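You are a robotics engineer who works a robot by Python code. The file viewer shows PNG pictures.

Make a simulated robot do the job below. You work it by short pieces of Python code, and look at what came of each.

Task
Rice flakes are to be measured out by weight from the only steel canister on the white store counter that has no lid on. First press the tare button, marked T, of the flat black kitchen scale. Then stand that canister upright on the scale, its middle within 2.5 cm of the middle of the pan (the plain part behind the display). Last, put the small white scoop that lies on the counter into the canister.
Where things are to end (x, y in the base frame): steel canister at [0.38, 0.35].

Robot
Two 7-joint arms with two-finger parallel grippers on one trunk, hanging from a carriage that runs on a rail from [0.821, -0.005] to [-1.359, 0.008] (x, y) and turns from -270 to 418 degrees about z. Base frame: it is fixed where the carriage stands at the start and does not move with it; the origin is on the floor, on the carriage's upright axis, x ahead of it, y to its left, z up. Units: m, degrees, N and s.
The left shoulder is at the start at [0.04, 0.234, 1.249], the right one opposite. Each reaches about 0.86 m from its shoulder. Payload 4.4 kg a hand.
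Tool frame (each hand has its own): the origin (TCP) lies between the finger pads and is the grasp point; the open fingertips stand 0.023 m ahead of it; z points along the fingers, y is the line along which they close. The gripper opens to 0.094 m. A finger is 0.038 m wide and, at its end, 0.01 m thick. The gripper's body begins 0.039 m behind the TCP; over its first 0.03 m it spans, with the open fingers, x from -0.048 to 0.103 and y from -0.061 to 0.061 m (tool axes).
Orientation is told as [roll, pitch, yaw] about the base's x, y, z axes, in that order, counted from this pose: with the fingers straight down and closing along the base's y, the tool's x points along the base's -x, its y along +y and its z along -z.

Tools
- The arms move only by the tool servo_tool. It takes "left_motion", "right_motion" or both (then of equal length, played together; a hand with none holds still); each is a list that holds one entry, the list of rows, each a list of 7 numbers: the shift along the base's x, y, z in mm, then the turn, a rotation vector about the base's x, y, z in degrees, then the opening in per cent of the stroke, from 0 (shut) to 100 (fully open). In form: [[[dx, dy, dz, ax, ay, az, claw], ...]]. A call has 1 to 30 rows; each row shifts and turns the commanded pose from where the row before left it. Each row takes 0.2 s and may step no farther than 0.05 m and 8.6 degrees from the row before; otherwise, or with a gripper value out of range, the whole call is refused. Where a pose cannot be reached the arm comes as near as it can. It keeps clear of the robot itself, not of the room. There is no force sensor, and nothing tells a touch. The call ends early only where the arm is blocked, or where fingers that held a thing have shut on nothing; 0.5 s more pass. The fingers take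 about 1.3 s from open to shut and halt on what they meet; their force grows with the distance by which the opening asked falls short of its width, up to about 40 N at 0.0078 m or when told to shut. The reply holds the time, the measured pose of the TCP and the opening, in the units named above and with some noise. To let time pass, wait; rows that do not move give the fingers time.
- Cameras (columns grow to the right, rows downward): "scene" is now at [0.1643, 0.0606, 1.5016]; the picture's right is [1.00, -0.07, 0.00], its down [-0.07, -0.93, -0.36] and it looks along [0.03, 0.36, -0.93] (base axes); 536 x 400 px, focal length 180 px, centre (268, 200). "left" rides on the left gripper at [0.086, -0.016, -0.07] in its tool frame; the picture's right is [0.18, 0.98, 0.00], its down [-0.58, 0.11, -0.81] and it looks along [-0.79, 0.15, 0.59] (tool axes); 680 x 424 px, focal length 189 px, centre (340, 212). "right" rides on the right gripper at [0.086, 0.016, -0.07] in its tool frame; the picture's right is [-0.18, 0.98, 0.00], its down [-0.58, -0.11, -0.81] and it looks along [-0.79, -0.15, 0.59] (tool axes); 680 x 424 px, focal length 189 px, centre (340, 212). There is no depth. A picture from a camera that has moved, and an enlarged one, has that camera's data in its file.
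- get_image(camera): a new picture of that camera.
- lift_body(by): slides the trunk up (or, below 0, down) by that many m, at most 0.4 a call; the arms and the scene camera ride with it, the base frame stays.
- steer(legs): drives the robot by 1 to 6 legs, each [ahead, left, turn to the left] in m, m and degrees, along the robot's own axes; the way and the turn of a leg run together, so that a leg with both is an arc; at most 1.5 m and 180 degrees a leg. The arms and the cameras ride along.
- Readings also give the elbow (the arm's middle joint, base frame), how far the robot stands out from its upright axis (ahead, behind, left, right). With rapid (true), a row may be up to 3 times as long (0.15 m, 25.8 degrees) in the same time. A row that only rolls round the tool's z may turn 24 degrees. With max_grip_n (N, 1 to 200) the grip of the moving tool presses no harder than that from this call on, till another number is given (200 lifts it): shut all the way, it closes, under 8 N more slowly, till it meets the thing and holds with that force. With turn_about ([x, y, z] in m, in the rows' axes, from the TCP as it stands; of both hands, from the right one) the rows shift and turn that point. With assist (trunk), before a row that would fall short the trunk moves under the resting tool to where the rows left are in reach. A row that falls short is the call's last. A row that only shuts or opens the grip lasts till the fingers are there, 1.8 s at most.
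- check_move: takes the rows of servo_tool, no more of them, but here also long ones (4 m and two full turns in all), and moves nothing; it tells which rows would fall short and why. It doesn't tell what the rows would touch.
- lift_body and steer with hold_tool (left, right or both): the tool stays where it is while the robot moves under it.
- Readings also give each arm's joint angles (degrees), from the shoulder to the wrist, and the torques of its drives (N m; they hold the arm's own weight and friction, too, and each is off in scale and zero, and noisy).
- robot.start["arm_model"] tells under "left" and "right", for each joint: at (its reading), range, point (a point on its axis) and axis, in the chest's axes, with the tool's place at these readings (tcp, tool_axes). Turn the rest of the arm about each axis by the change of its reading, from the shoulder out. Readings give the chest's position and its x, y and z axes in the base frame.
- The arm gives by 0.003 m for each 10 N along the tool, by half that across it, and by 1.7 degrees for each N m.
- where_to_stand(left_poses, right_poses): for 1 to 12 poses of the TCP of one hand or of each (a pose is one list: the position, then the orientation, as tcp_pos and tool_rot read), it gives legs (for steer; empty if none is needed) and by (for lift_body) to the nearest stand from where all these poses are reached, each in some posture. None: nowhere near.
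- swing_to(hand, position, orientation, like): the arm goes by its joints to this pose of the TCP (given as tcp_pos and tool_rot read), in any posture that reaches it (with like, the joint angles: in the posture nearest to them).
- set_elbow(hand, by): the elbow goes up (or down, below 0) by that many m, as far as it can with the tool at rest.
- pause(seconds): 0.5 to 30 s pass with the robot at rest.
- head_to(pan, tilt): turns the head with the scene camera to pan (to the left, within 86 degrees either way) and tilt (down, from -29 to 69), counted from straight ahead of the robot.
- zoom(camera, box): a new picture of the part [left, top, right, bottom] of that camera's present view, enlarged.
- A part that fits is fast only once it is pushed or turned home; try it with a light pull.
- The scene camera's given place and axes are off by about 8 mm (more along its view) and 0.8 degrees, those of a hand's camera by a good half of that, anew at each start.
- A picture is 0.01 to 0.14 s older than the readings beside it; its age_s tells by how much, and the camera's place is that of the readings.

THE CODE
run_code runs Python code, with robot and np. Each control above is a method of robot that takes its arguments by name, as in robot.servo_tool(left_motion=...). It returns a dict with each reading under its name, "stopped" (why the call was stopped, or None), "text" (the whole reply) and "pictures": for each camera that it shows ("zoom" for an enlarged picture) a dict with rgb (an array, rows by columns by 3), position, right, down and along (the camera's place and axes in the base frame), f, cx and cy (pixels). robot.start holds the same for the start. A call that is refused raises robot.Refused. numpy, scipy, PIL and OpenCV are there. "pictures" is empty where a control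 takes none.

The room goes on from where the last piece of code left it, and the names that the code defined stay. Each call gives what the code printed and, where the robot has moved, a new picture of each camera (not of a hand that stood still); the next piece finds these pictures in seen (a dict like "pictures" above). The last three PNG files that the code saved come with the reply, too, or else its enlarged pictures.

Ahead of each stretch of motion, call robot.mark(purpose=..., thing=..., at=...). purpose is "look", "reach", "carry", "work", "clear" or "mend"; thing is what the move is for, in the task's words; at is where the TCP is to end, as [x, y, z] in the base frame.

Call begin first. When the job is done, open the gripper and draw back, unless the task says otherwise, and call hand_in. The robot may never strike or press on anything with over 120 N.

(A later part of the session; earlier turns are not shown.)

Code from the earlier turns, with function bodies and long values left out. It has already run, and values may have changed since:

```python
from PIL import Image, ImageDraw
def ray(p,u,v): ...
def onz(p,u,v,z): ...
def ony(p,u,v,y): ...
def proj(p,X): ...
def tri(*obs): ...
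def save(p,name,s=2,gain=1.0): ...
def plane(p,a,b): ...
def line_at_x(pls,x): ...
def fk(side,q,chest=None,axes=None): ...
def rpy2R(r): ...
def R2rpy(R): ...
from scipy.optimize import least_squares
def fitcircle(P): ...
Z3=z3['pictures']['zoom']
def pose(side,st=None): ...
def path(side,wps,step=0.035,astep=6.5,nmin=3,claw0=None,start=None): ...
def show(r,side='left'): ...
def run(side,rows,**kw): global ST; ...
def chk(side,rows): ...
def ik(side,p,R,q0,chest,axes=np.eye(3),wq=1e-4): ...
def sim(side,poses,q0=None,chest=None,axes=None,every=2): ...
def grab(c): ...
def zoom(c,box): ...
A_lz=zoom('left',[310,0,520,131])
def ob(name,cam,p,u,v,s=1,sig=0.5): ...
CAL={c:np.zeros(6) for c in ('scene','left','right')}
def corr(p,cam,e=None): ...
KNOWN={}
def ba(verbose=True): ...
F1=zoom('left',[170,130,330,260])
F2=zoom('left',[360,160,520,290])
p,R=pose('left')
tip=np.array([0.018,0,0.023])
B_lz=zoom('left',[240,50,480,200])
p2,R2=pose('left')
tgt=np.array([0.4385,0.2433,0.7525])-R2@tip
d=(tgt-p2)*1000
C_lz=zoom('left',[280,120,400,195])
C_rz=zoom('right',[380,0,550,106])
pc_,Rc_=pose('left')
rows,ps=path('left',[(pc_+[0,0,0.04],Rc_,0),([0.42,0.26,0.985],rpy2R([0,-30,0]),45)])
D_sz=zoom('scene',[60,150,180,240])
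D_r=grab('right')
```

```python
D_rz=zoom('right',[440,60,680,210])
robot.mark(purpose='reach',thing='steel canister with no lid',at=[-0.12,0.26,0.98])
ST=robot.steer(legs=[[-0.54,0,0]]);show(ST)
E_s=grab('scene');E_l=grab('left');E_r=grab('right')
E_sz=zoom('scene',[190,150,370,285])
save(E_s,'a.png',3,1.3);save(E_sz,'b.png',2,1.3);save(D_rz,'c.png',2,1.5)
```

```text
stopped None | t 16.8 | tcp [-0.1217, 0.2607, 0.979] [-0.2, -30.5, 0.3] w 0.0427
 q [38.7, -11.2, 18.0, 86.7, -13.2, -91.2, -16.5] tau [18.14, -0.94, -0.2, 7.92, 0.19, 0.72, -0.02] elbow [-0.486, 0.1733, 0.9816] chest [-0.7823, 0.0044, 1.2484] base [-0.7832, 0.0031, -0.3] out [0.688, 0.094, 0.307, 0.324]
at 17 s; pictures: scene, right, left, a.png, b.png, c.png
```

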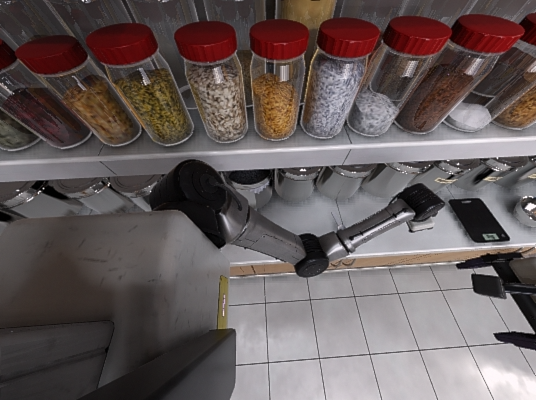

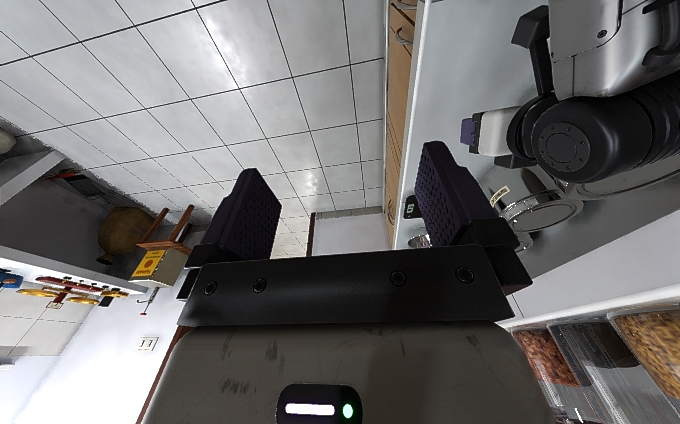

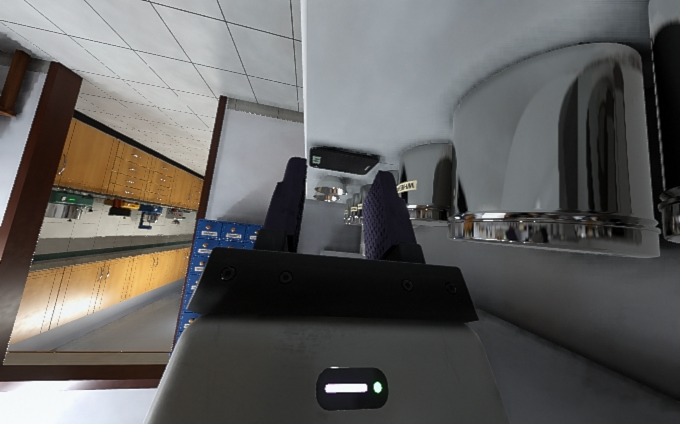

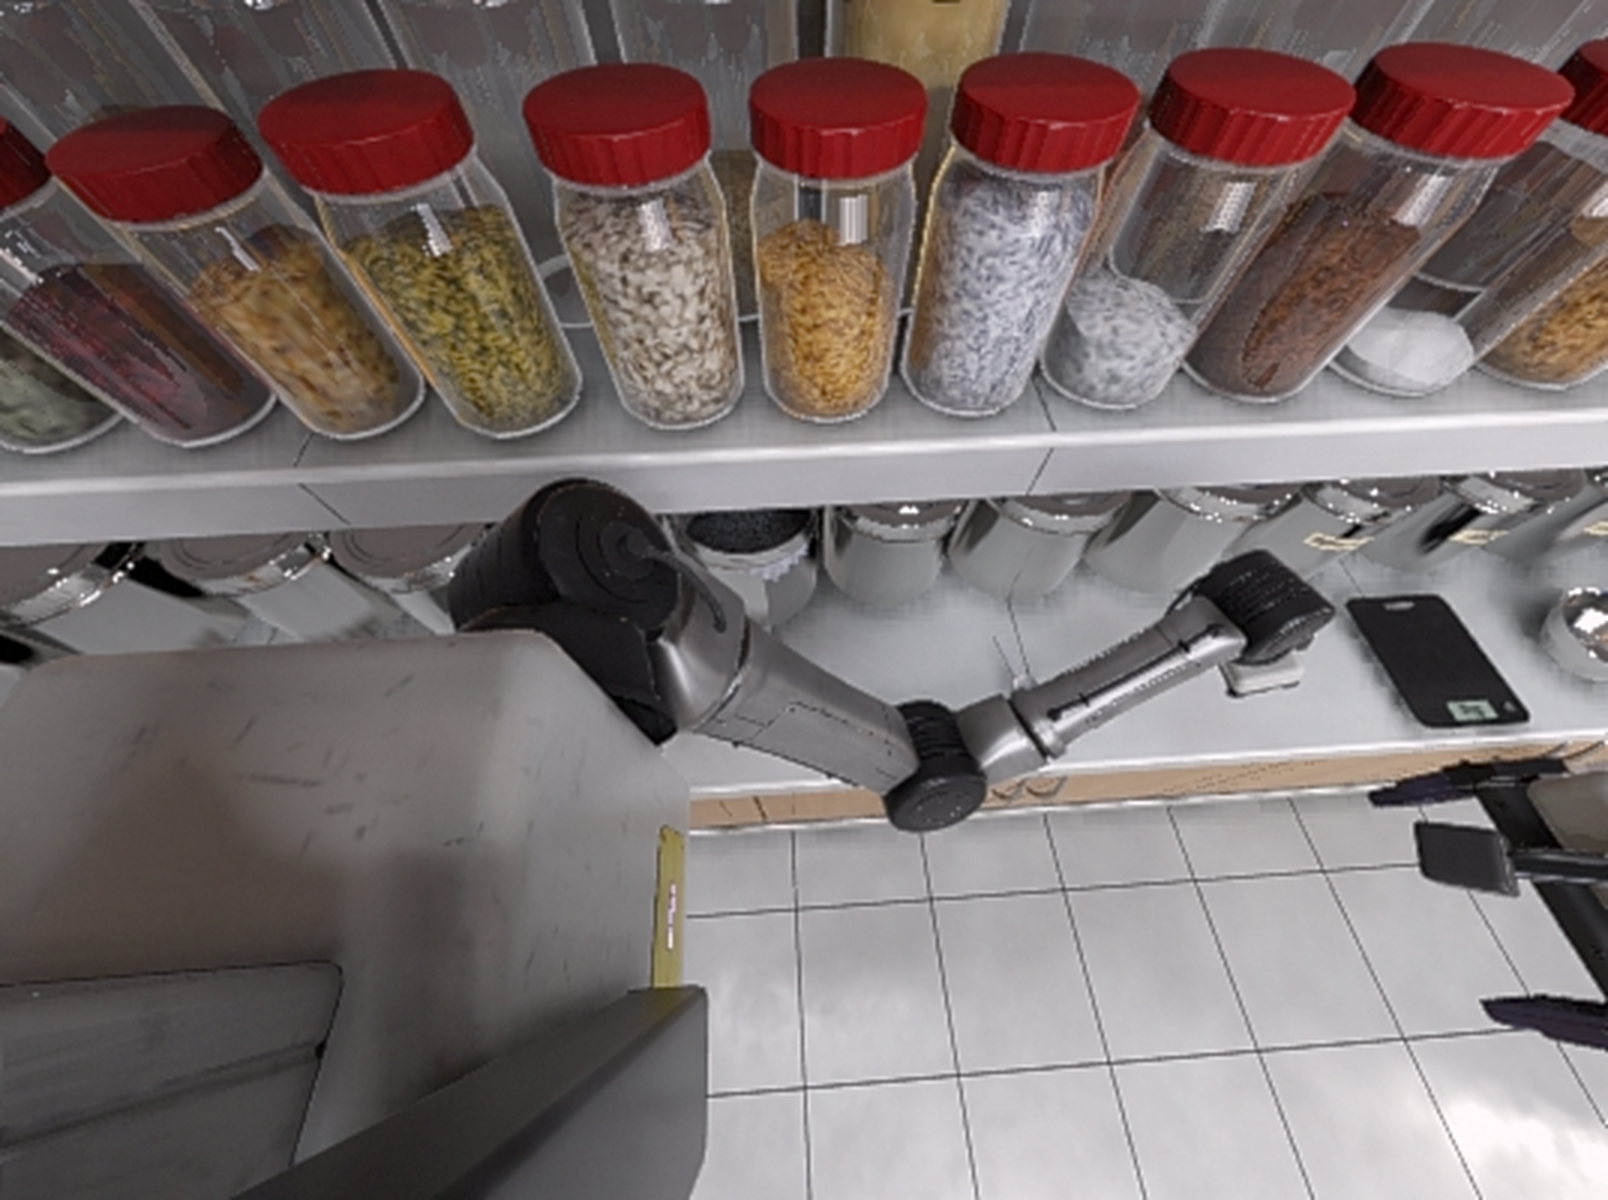

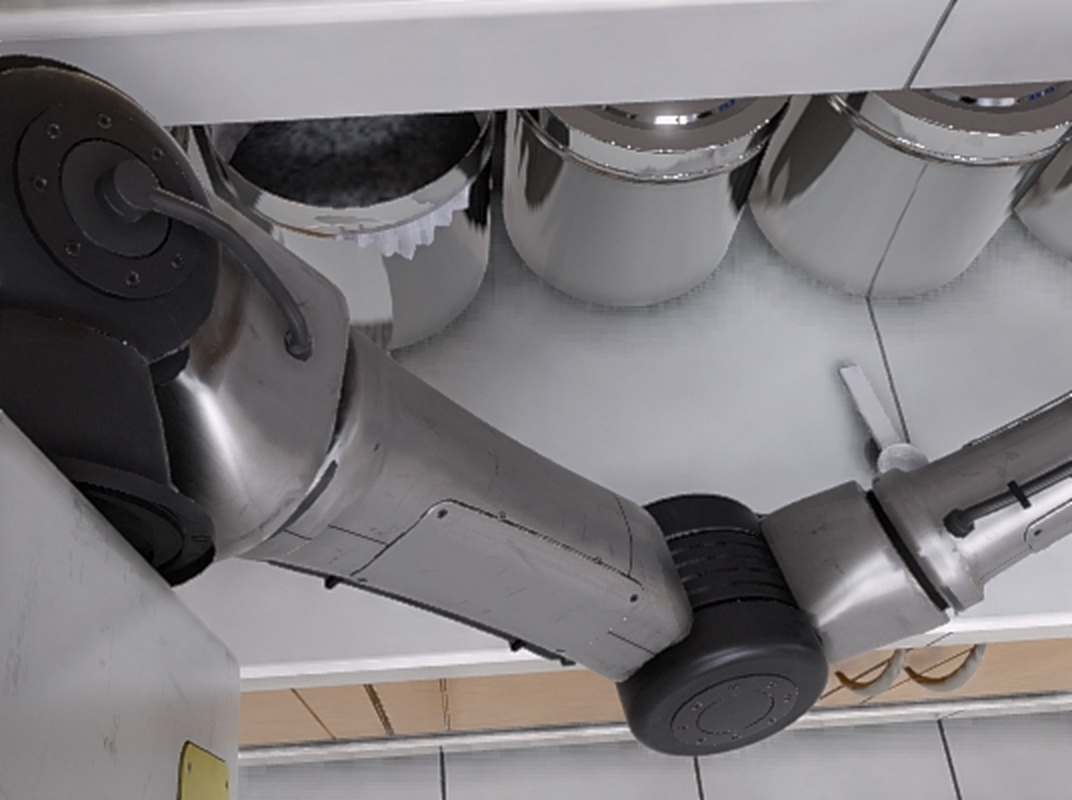

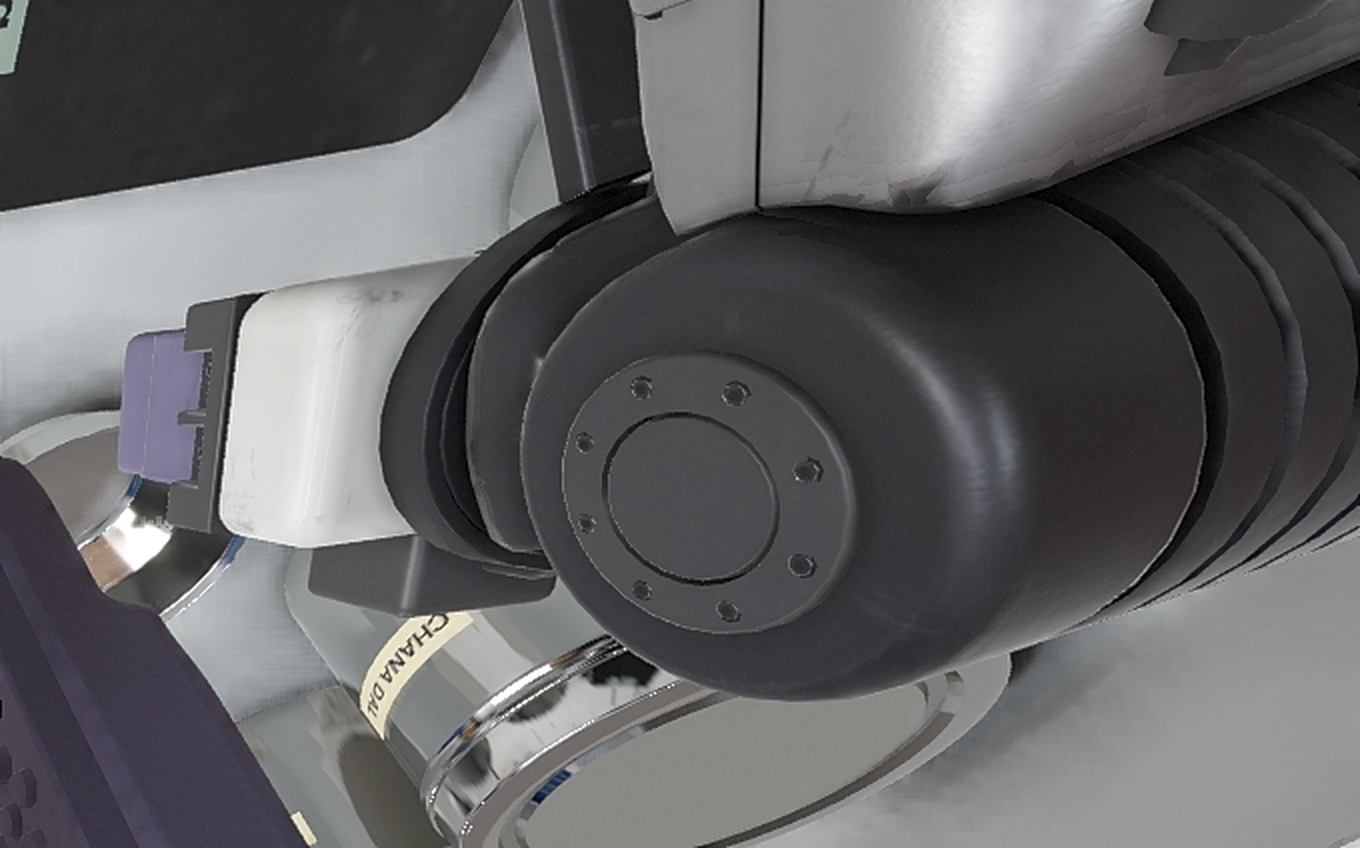

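```python
E_cz=zoom('scene',[210,155,300,222]);E_pz=zoom('scene',[300,150,410,232]);E_kz=zoom('scene',[430,180,530,255])
save(E_cz,'a.png',2,1.4);save(E_pz,'b.png',2,1.0);save(E_kz,'c.png',2,1.4)
```

```text
at 17 s; pictures: a.png, b.png, c.png
```

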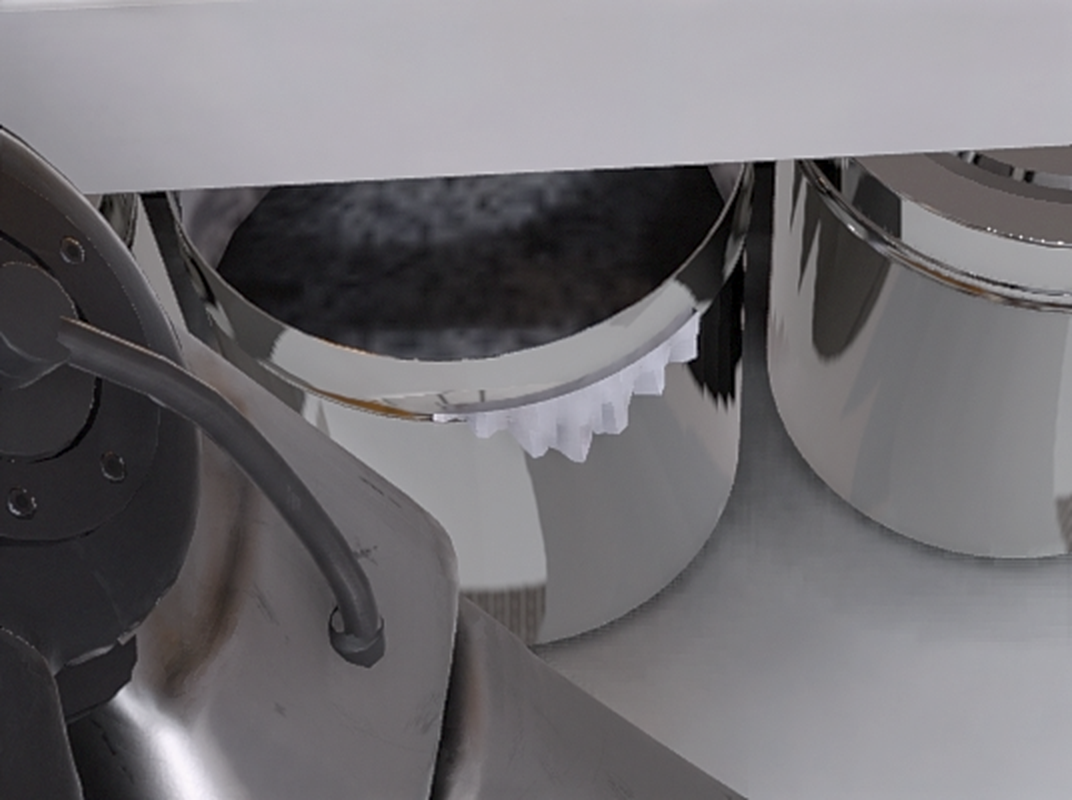

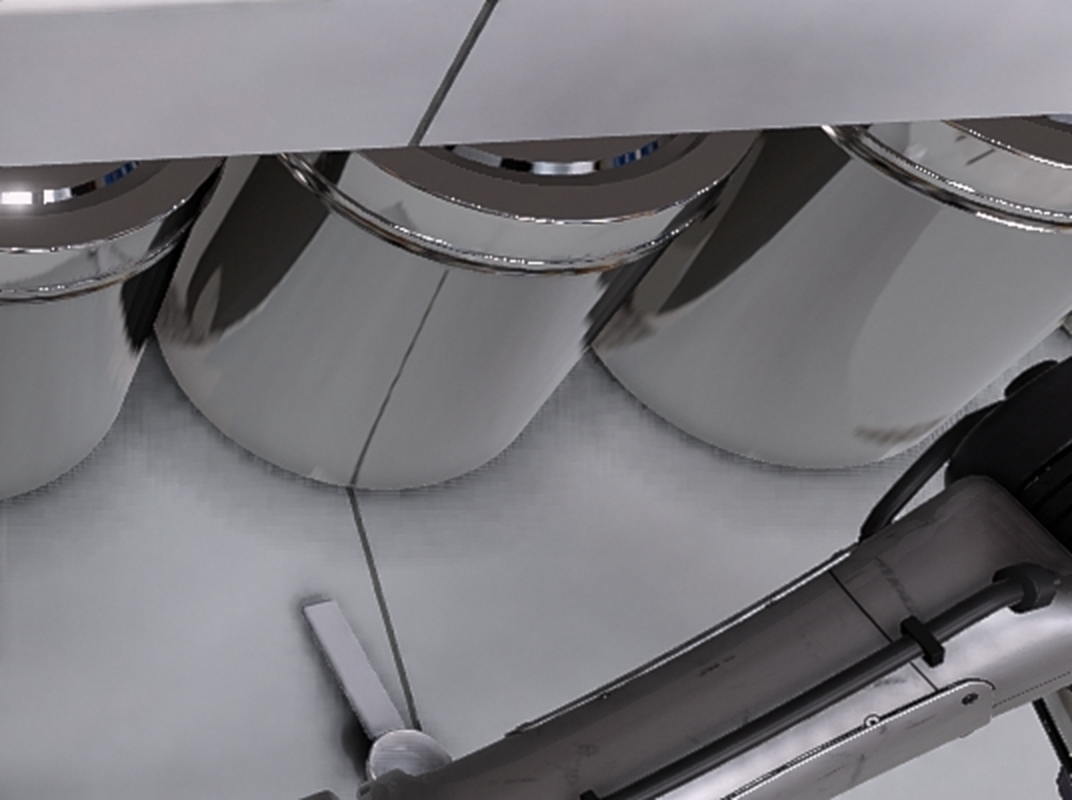

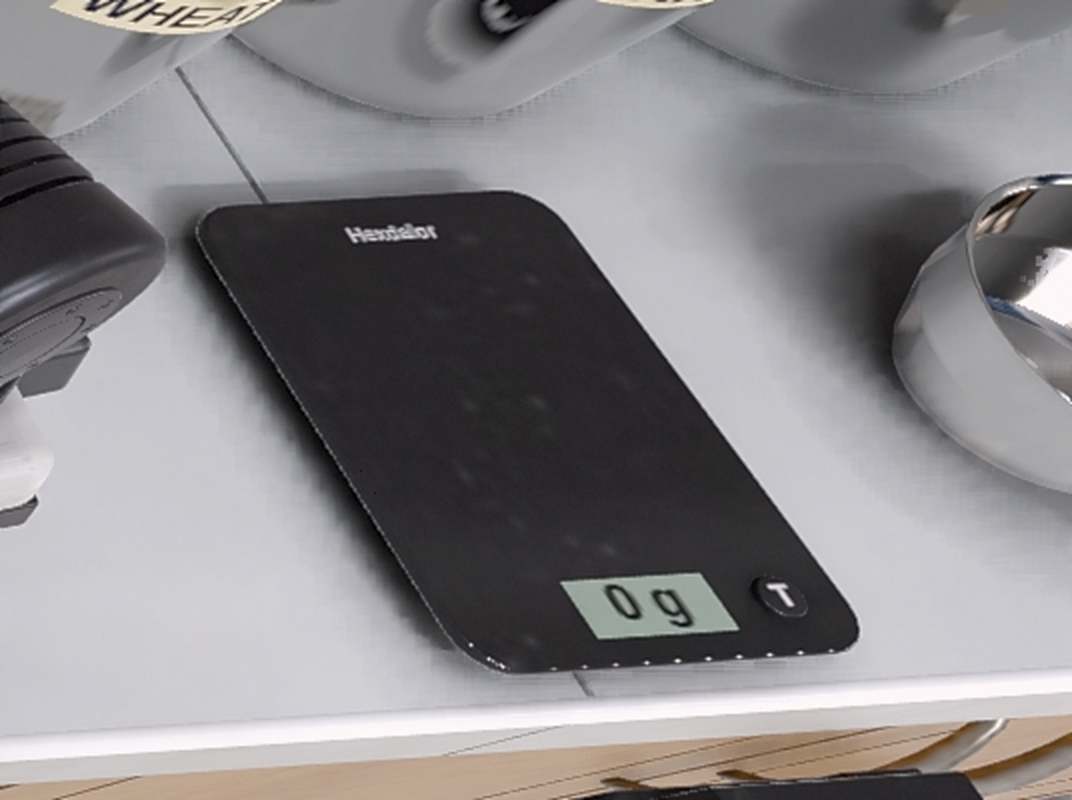

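```python
for n,uv in [('T',(781,596)),('dBL',(559,581)),('dBR',(699,573)),('dFR',(741,630)),('dFL',(598,638)),('logo',(392,234)),('seam1',(594,696))]: ob(n,'scene',E_kz,*uv,2)
ob('shelfseam2_b','scene',E_pz,414,146,2);ob('shelfseam2_b','scene',D_sz,718,224,2)
ob('frill','scene',E_cz,583,461,2);ob('frill','scene',D_sz,595,452,2);ob('frill','scene',Z3,213,212)
ob('frill2','scene',E_cz,696,359,2);ob('frill2','scene',D_sz,672,375,2);ob('frill2','scene',Z3,236,181)
KNOWN['T']=(np.array([0.4385,0.242,0.7612]),np.array([0.002,0.002,0.001]))
X=ba()
def fitrim(views,x0):
    def f(x):
        return np.array([np.linalg.norm(onz(corr(p,c),u/s,v/s,x[2])[:2]-x[:2])-x[3] for p,c,s,uv in views for u,v in uv])
    s=least_squares(f,x0);return s.x,np.abs(s.fun).max()
RIM=[(Z3,'scene',1,[(52,130),(56,158),(80,178),(110,183),(150,176),(190,157),(220,133),(232,117)]),
 (D_sz,'scene',2,[(238,255),(238,300),(270,347),(330,373),(400,378),(470,366),(550,338),(620,293),(683,230)]),
 (E_cz,'scene',2,[(175,195),(215,275),(290,327),(370,354),(450,361),(540,347),(620,314),(690,259),(742,168)])]
can,e=fitrim(RIM,[-0.65,0.57,0.95,0.1]);print('rim',can,e)
c=corr(E_cz,'scene')
print('base',fitcircle([onz(c,u/2,v/2,0.74) for u,v in [(540,645),(600,627),(660,592),(710,537),(737,470)]]))
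c=corr(E_sz,'scene')
print('right nb base',fitcircle([onz(c,u/2,v/2,0.74) for u,v in [(505,225),(535,275),(580,300),(630,306),(690,285),(725,250)]]))
print('right nb lid',fitrim([(Z3,'scene',1,[(254,120),(275,142),(310,150),(350,143),(385,128),(410,110)]),(E_sz,'scene',2,[(548,110),(590,137),(650,151),(710,146),(760,126),(785,99)])],[-0.43,0.59,0.95,0.1]))
c=corr(D_sz,'scene')
print('left nb',[onz(c,u/2,v/2,can[2]) for u,v in [(0,388),(80,344),(140,300),(183,254)]],[onz(c,u/2,v/2,0.74) for u,v in [(445,563),(510,502)]])
c=corr(E_pz,'scene');print('scoop',[onz(c,u/2,v/2,0.755) for u,v in [(316,602),(408,764),(366,764),(452,764)]])
```

```text
scene [ 0.0045  0.0052 -0.0211] [-0.3263 -0.1919 -0.2127]
left [ 0.0013 -0.0054 -0.0016] [ 0.2226  0.1801 -0.1551]
right [ 0.0005 -0.0005  0.0014] [-0.0154  0.0953 -0.0667]
T [0.4372 0.2427 0.7607] sd [0.0013 0.0008 0.001 ] [0.5, 0.8, 0.4, 0.3]
dBL [0.353  0.2555 0.7575] sd [0.0015 0.0011 0.0024] [0.1, 0.1, 0.3, 0.1]
dBR [0.4131 0.2547 0.758 ] sd [0.0015 0.0008 0.0014] [0.2, 0.3, 0.6, 0.7, 0.1]
dFL [0.3528 0.2312 0.7579] sd [0.0015 0.001  0.0025] [0.2, 0.2, 0.1]
dFR [0.4129 0.2305 0.7579] sd [0.0015 0.0008 0.0014] [0.0, 0.2, 0.9, 0.7, 0.3]
f1 [0.3699 0.1878 1.024 ] sd [0.0012 0.0009 0.0014] [0.1]
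f2 [0.4067 0.1877 1.0229] sd [0.0013 0.0009 0.0012] [0.1]
f4 [0.3704 0.282  1.0242] sd [0.0012 0.0011 0.0014] [0.2]
f5 [0.4075 0.2824 1.024 ] sd [0.0012 0.001  0.0011] [0.1]
f7 [0.4417 0.244  0.7983] sd [0.0013 0.0007 0.0011] [0.1]
frill [-0.6249  0.4568  0.8872] sd [0.0033 0.0039 0.0054] [0.2, 0.1, 0.2]
frill2 [-0.5834  0.4823  0.9097] sd [0.0033 0.0039 0.0051] [0.0, 0.2, 0.2]
logo [0.3822 0.4185 0.7599] sd [0.002  0.0019 0.003 ] [0.2, 0.0, 0.1, 0.2]
seam1 [0.3564 0.2123 0.7406] sd [0.0016 0.001  0.0026] [0.3, 0.6, 0.3]
seam2 [0.9728 0.2105 0.7225] sd [0.0148 0.003  0.0145] [0.3, 0.2, 0.2]
shelfseam2_b [-0.3884  0.3726  1.1476] sd [0.0028 0.0034 0.004 ] [0.5, 1.0, 0.2, 0.1]
shelfseam_b [0.2118 0.3676 1.1491] sd [0.003  0.0036 0.0042] [0.0, 0.0]
rim [-0.6612  0.5588  0.954   0.1014] 0.0016542650185723817
base (array([-0.6622,  0.5637]), np.float64(0.10395080778896329), np.float64(7.726105375625847e-05))
right nb base (array([-0.4428,  0.5897]), np.float64(0.10171566802854591), np.float64(0.002035888208729089))
right nb lid (array([-0.4428,  0.5878,  0.9591,  0.1044]), np.float64(0.0013353837799106177))
left nb [array([-0.8284,  0.4639,  0.954 ]), array([-0.8053,  0.4845,  0.954 ]), array([-0.7902,  0.5065,  0.954 ]), array([-0.7825,  0.5308,  0.954 ])] [array([-0.8118,  0.4826,  0.74  ]), array([-0.7895,  0.5187,  0.74  ])]
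scoop [array([-0.2819,  0.4134,  0.755 ]), array([-0.2597,  0.3279,  0.755 ]), array([-0.2792,  0.3293,  0.755 ]), array([-0.2392,  0.3265,  0.755 ])]
at 17 s; pictures: none, as the robot has not moved
```

```python
p,R=pose('left')
c=corr(E_l,'left')
def toolray(c,u,v,p,R):
    o,d=ray(c,u,v);return R.T@(o-p),R.T@d
for uv in [(214,247),(340,256),(460,266)]:
    o,d=toolray(c,*uv,p,R);print('rail front',o+d*(-0.039-o[2])/d[2])
for uv in [(188,309),(478,320)]:
    o,d=toolray(c,*uv,p,R);print('rail back',o+d*(0.025-o[0])/d[0])
print('cam',o)
t,T,pts,axs=fk('left',ST['left_joint angles'],np.array(ST['chest position']),ST['chest axes']);print(t,p,pts[5],axs[5])
W=zoom('right',[440,0,680,190]);cw=corr(W,'right')
W2=zoom('scene',[340,170,460,260]);cw2=corr(W2,'scene')
def circ(c0,ax,r,n=40):
    ax=np.array(ax,float);a=np.cross(ax,[0.3,0.1,1]);a/=np.linalg.norm(a);b=np.cross(ax,a)
    t=np.linspace(0,2*np.pi,n+1)[:,None];return np.array(c0)+r*(np.cos(t)*a+np.sin(t)*b)
def overlay(p,curves,name,s=2,gain=1.5):
    a=np.clip((p['rgb']/255.)**(1/gain)*255,0,255).astype(np.uint8)
    im=Image.fromarray(a);im=im.resize((im.width*s,im.height*s),Image.LANCZOS);dr=ImageDraw.Draw(im)
    for k,cv in enumerate(curves):
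        cv=np.array(cv);ok=(cv-p['position'])@p['along']>0.01;uv=proj(p,cv)*s
        for i in range(len(uv)-1):
            if ok[i] and ok[i+1]:dr.line([tuple(uv[i]),tuple(uv[i+1])],fill=['red','lime','cyan','yellow'][k%4],width=1)
    im.save(name)
wc=p-R[:,2]*0.162
cs=[circ(wc+axs[5]*h,axs[5],0.04) for h in (-0.05,0,0.05)]
overlay(cw,cs,'a.png');overlay(cw2,cs,'b.png')
```

```text
rail front [ 0.0239 -0.0472 -0.039 ]
rail front [ 0.0247 -0.0029 -0.039 ]
rail front [ 0.0242  0.0487 -0.039 ]
rail back [ 0.025  -0.0464 -0.0585]
rail back [ 0.025   0.0467 -0.059 ]
cam [ 0.0908 -0.0155 -0.068 ]
[-0.1223  0.261   0.9782] [-0.1217  0.2607  0.979 ] [-0.2044  0.2612  1.1178] [ 0.2477 -0.9576  0.1468]
at 17 s; pictures: a.png, b.png
```

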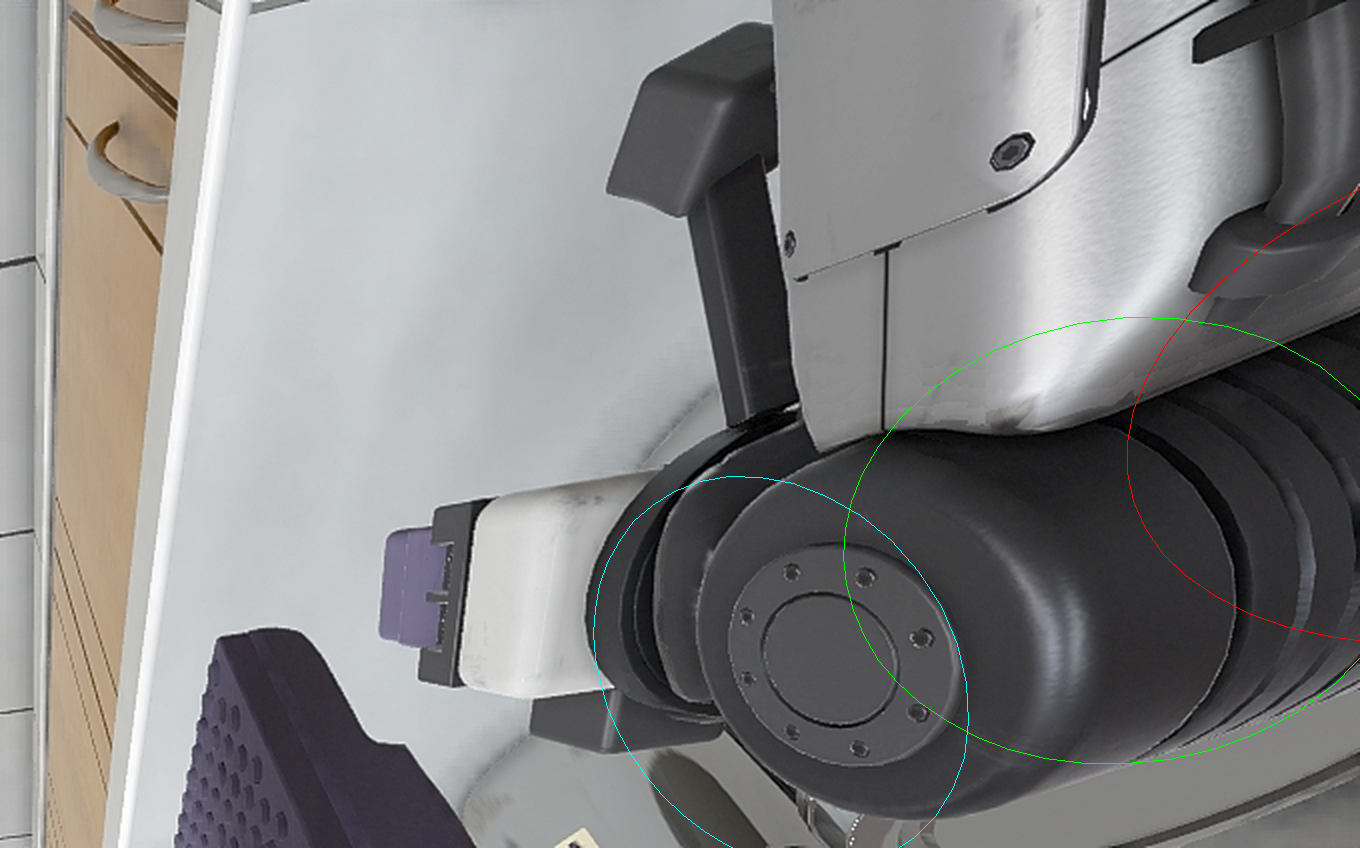

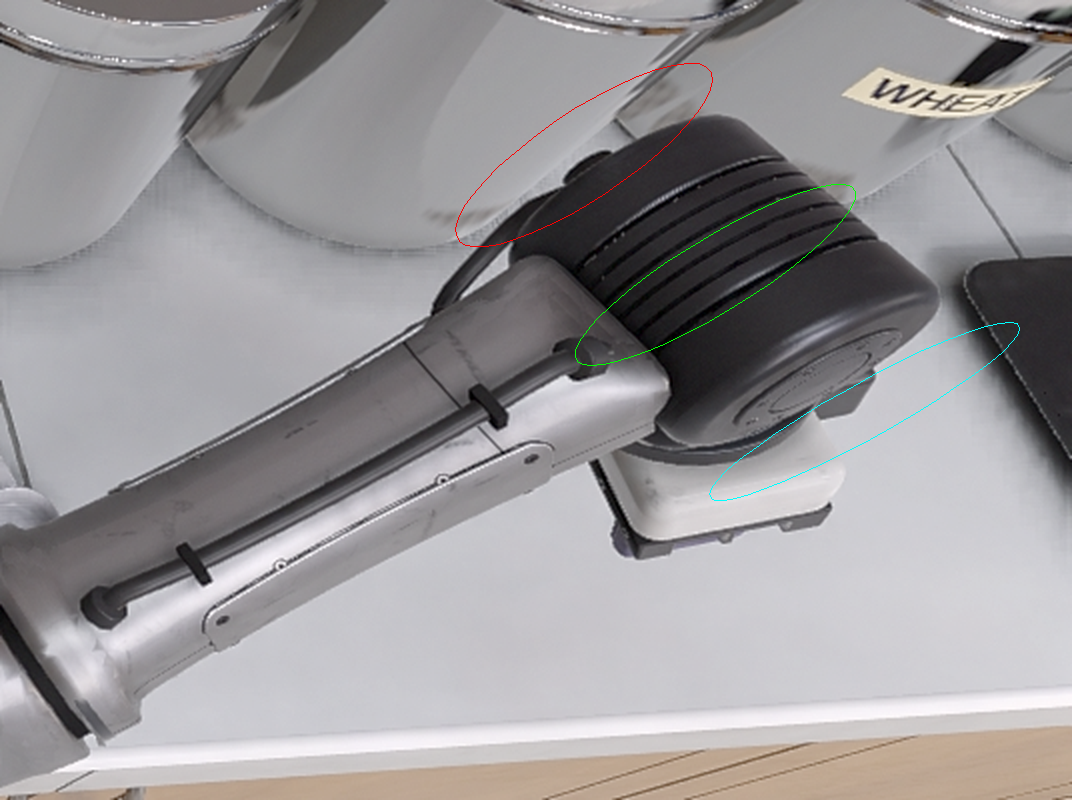

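```python
robot.mark(purpose='reach',thing='steel canister with no lid',at=[-0.58,0.26,0.98])
ST=robot.steer(legs=[[-0.46,0,0]]);show(ST)
G_s=grab('scene');G_l=grab('left');G_r=grab('right')
G_cz=zoom('scene',[320,150,440,240]);G_rz=zoom('right',[400,0,680,175])
save(G_s,'a.png',3,1.3);save(G_cz,'b.png',2,1.4);save(G_l,'c.png',2,1.3)
```

```text
stopped None | t 19.9 | tcp [-0.5797, 0.2645, 0.9782] [-0.2, -30.4, 0.4] w 0.0427
 q [38.7, -11.2, 18.0, 86.7, -13.2, -91.2, -16.5] tau [18.56, -1.63, -1.38, 8.48, 0.18, 0.85, -0.11] elbow [-0.9451, 0.1753, 0.979] chest [-1.2403, 0.0075, 1.2494] base [-1.2442, 0.0036, -0.3] out [0.687, 0.094, 0.307, 0.324]
at 20 s; pictures: scene, right, left, a.png, b.png, c.png
```

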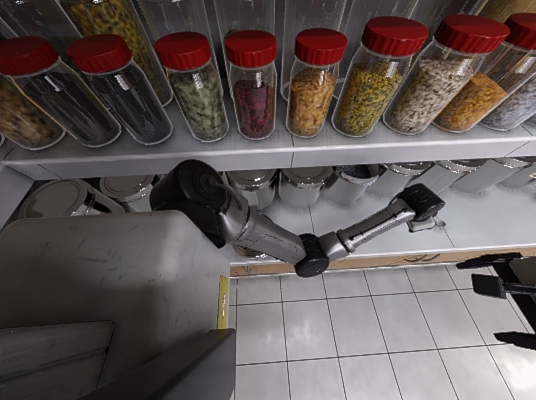

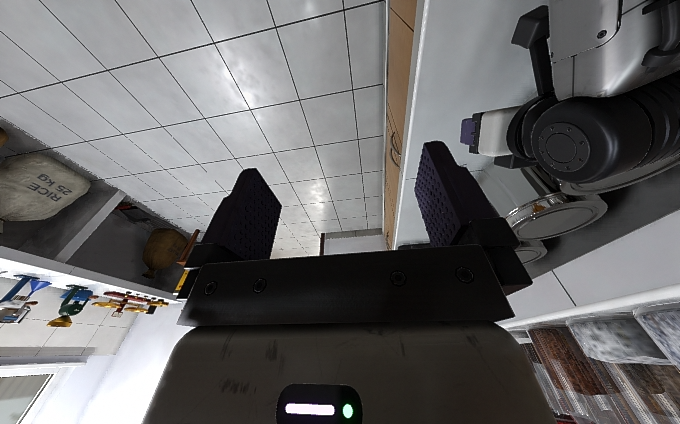

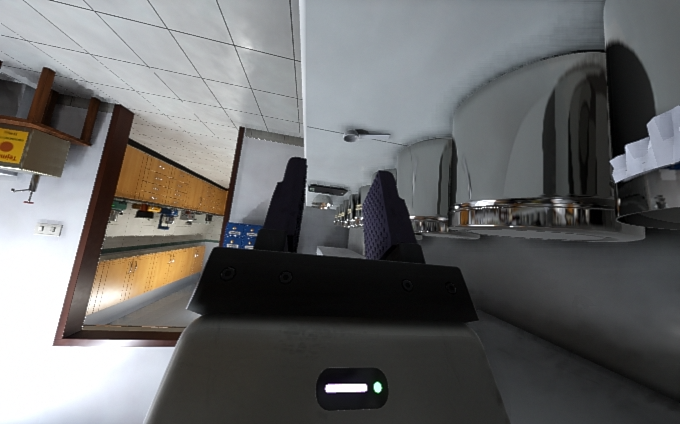

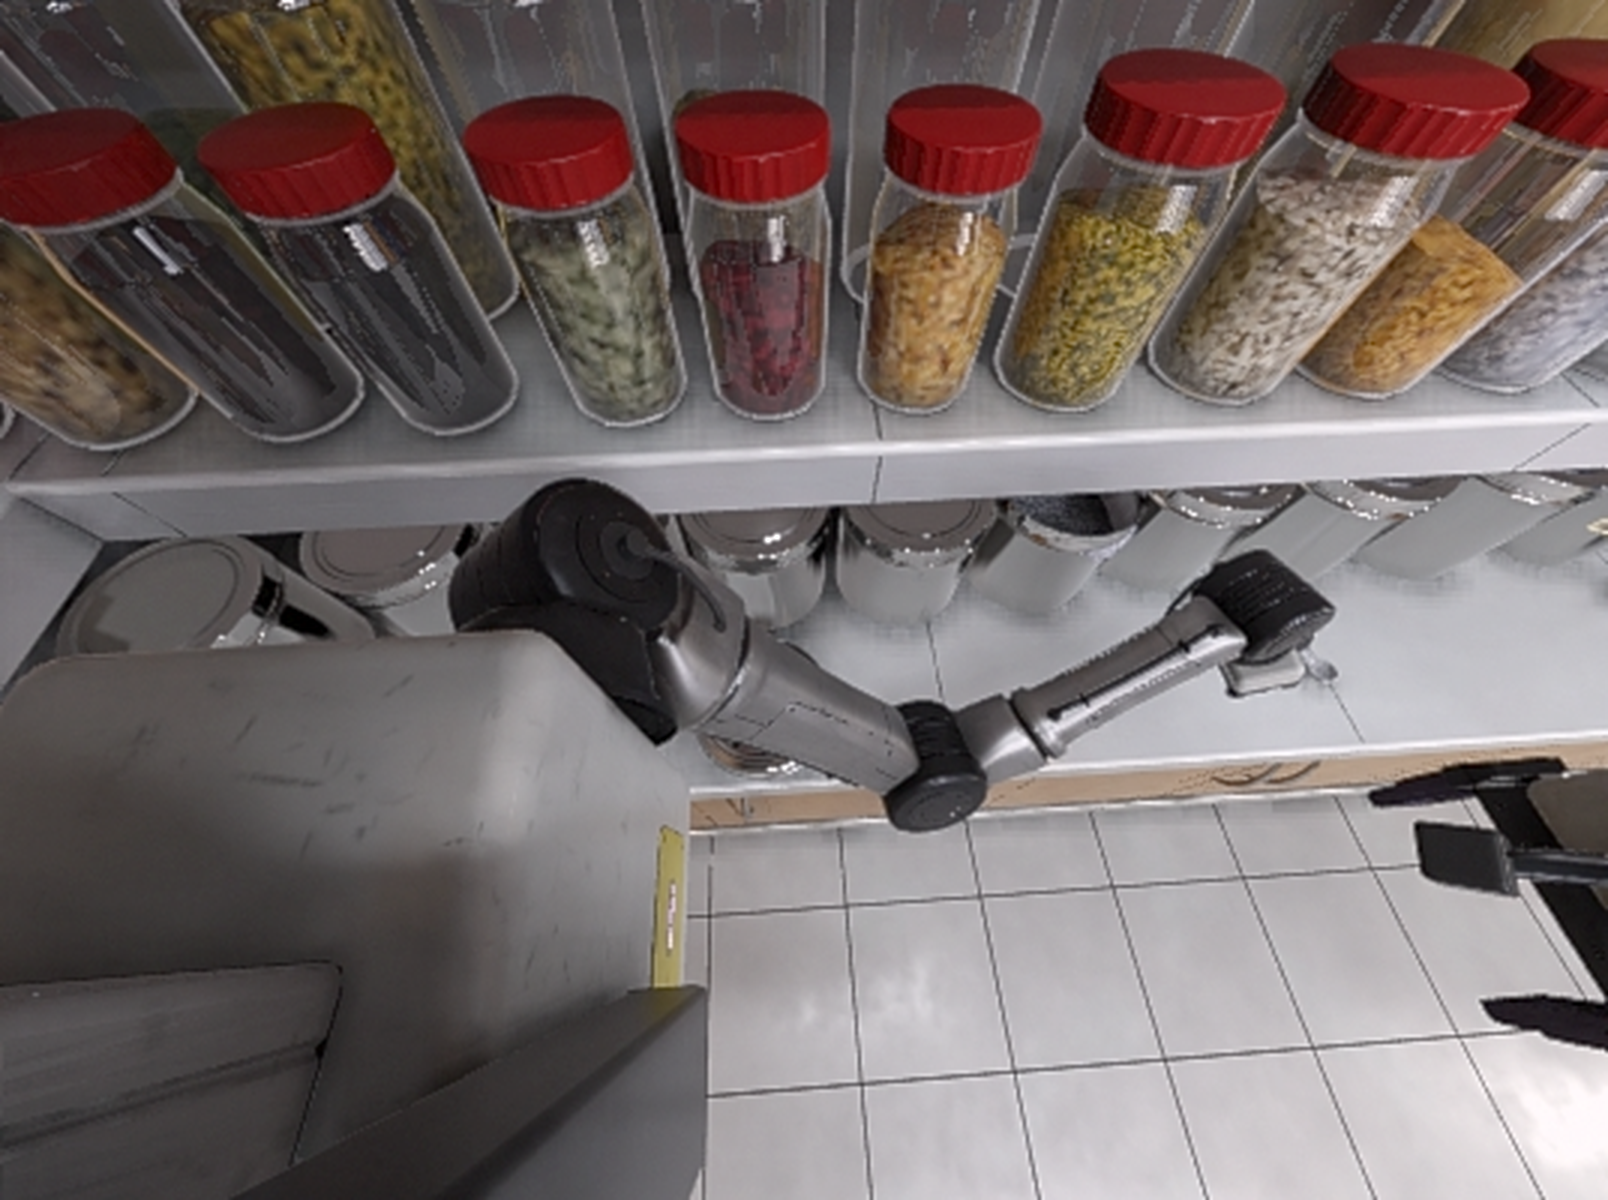

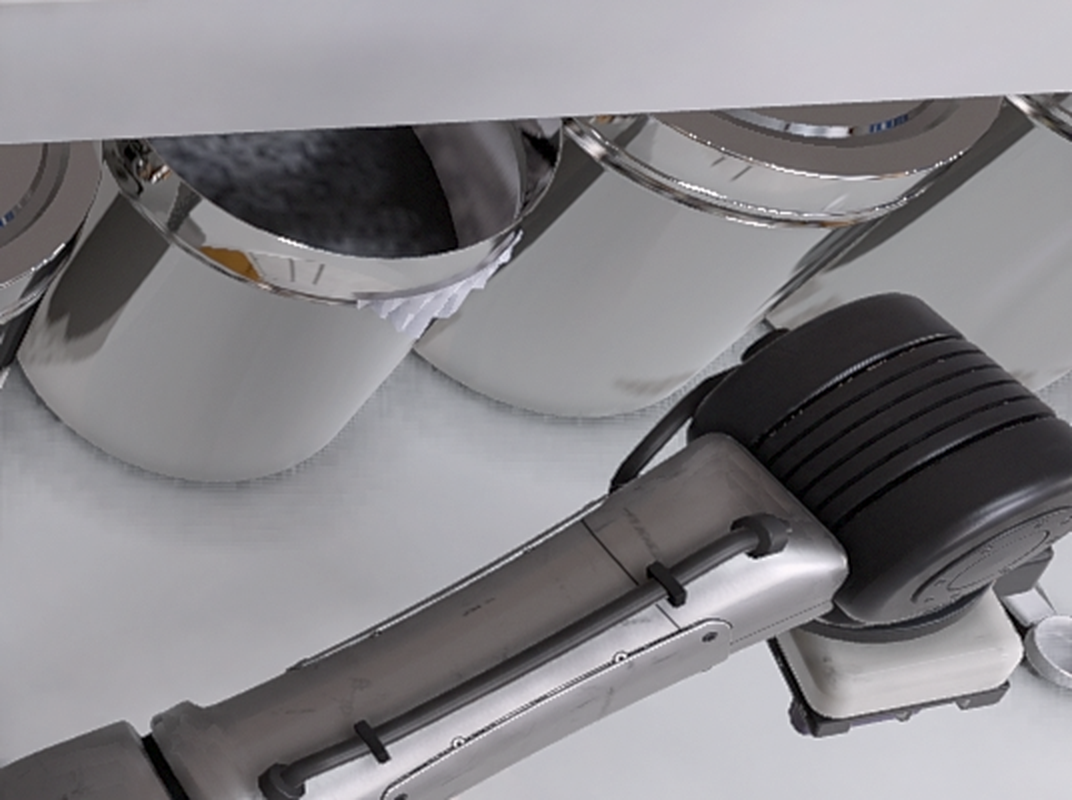

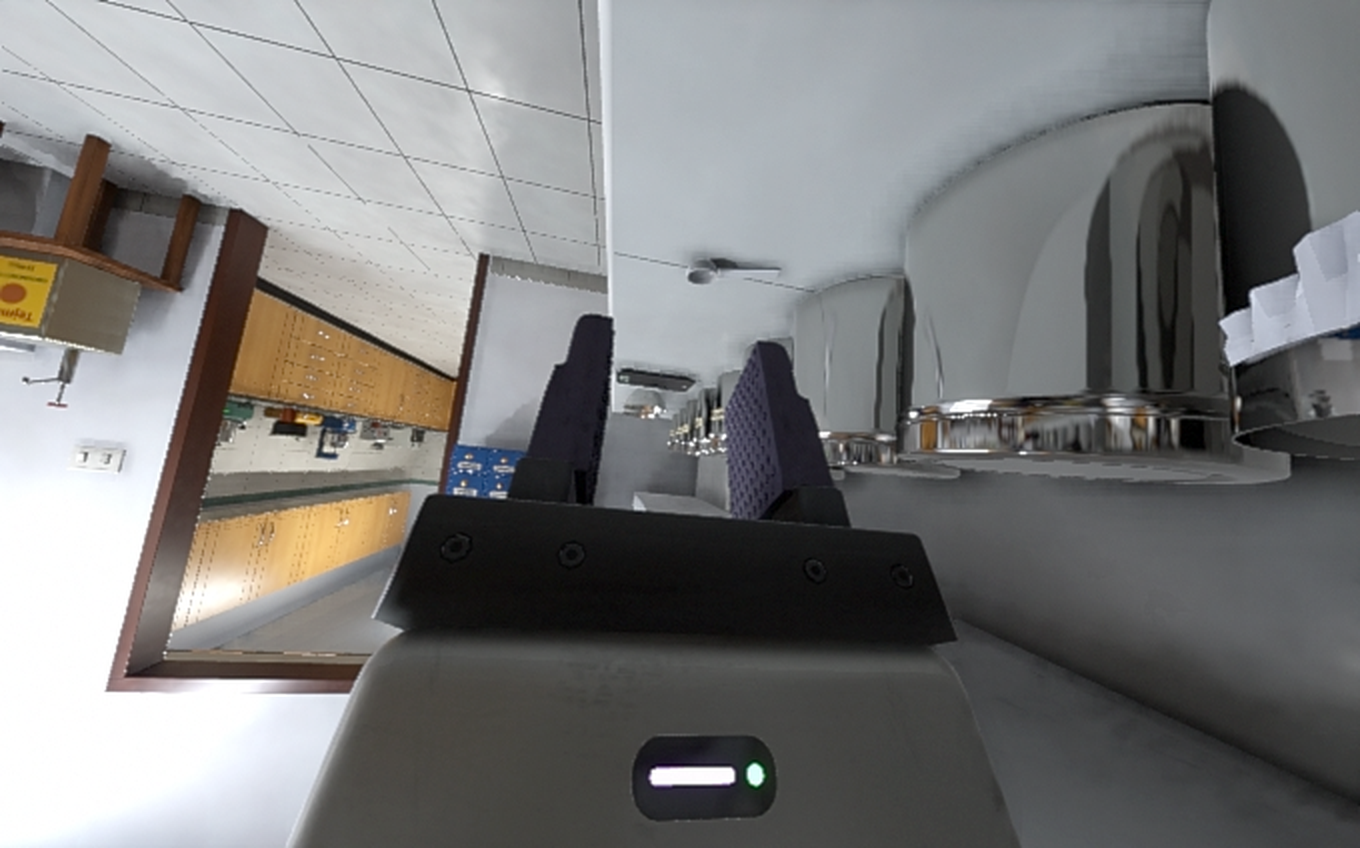

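```python
G_lz=zoom('left',[560,150,680,245]);G_pz=zoom('left',[310,100,430,175])
ob('frill','scene',G_cz,418,339,2);ob('frill2','left',G_l,1219,322,2,sig=1.5)
X=ba(False);print(CAL,X['frill'],X['frill2'],X['shelfseam2_b'])
RIM.append((G_cz,'scene',2,[(150,142),(185,184),(240,220),(310,246),(390,259),(460,249),(520,217),(552,175),(562,125)]))
can,e=fitrim(RIM,can);print('rim',can,e)
c=corr(G_cz,'scene');print('base',fitcircle([onz(c,u/2,v/2,0.741) for u,v in [(20,365),(60,420),(130,465),(210,483),(290,468),(330,443)]]))
c=corr(G_s,'scene');print('left nb',fitcircle([onz(c,u/3,v/3,0.741) for u,v in [(836,570),(850,602),(880,620),(910,622),(945,603)]]))
cl=corr(G_lz,'left')
overlay(cl,[circ(can[:3],[0,0,1],can[3],120)],'a.png')
cl=corr(G_l,'left');xs=np.linspace(-0.7,1.3,200)
overlay(cl,[np.c_[xs,xs*0+0.37,xs*0+1.148],np.c_[xs,xs*0+0.70,xs*0+1.148],np.c_[xs,xs*0+0.208,xs*0+0.741]],'b.png')
save(G_pz,'c.png',2,1.2)
```

```text
{'scene': array([ 0.0052,  0.0055, -0.0215, -0.0057, -0.0039, -0.004 ]), 'left': array([ 0.0013, -0.0054, -0.0017,  0.0039,  0.0034, -0.003 ]), 'right': array([ 0.0005, -0.0005,  0.0014, -0.0003,  0.0017, -0.0012])} [-0.6245  0.4559  0.888 ] [-0.5825  0.4809  0.9111] [-0.3882  0.372   1.1481]
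rim [-0.661   0.5582  0.9546  0.1015] 0.0017551523491786403
base (array([-0.6586,  0.5613]), np.float64(0.10248057636734692), np.float64(0.0005073836528678849))
left nb (array([-0.881 ,  0.5575]), np.float64(0.10182943847776832), np.float64(8.823853792379321e-05))
at 20 s; pictures: a.png, b.png, c.png
```

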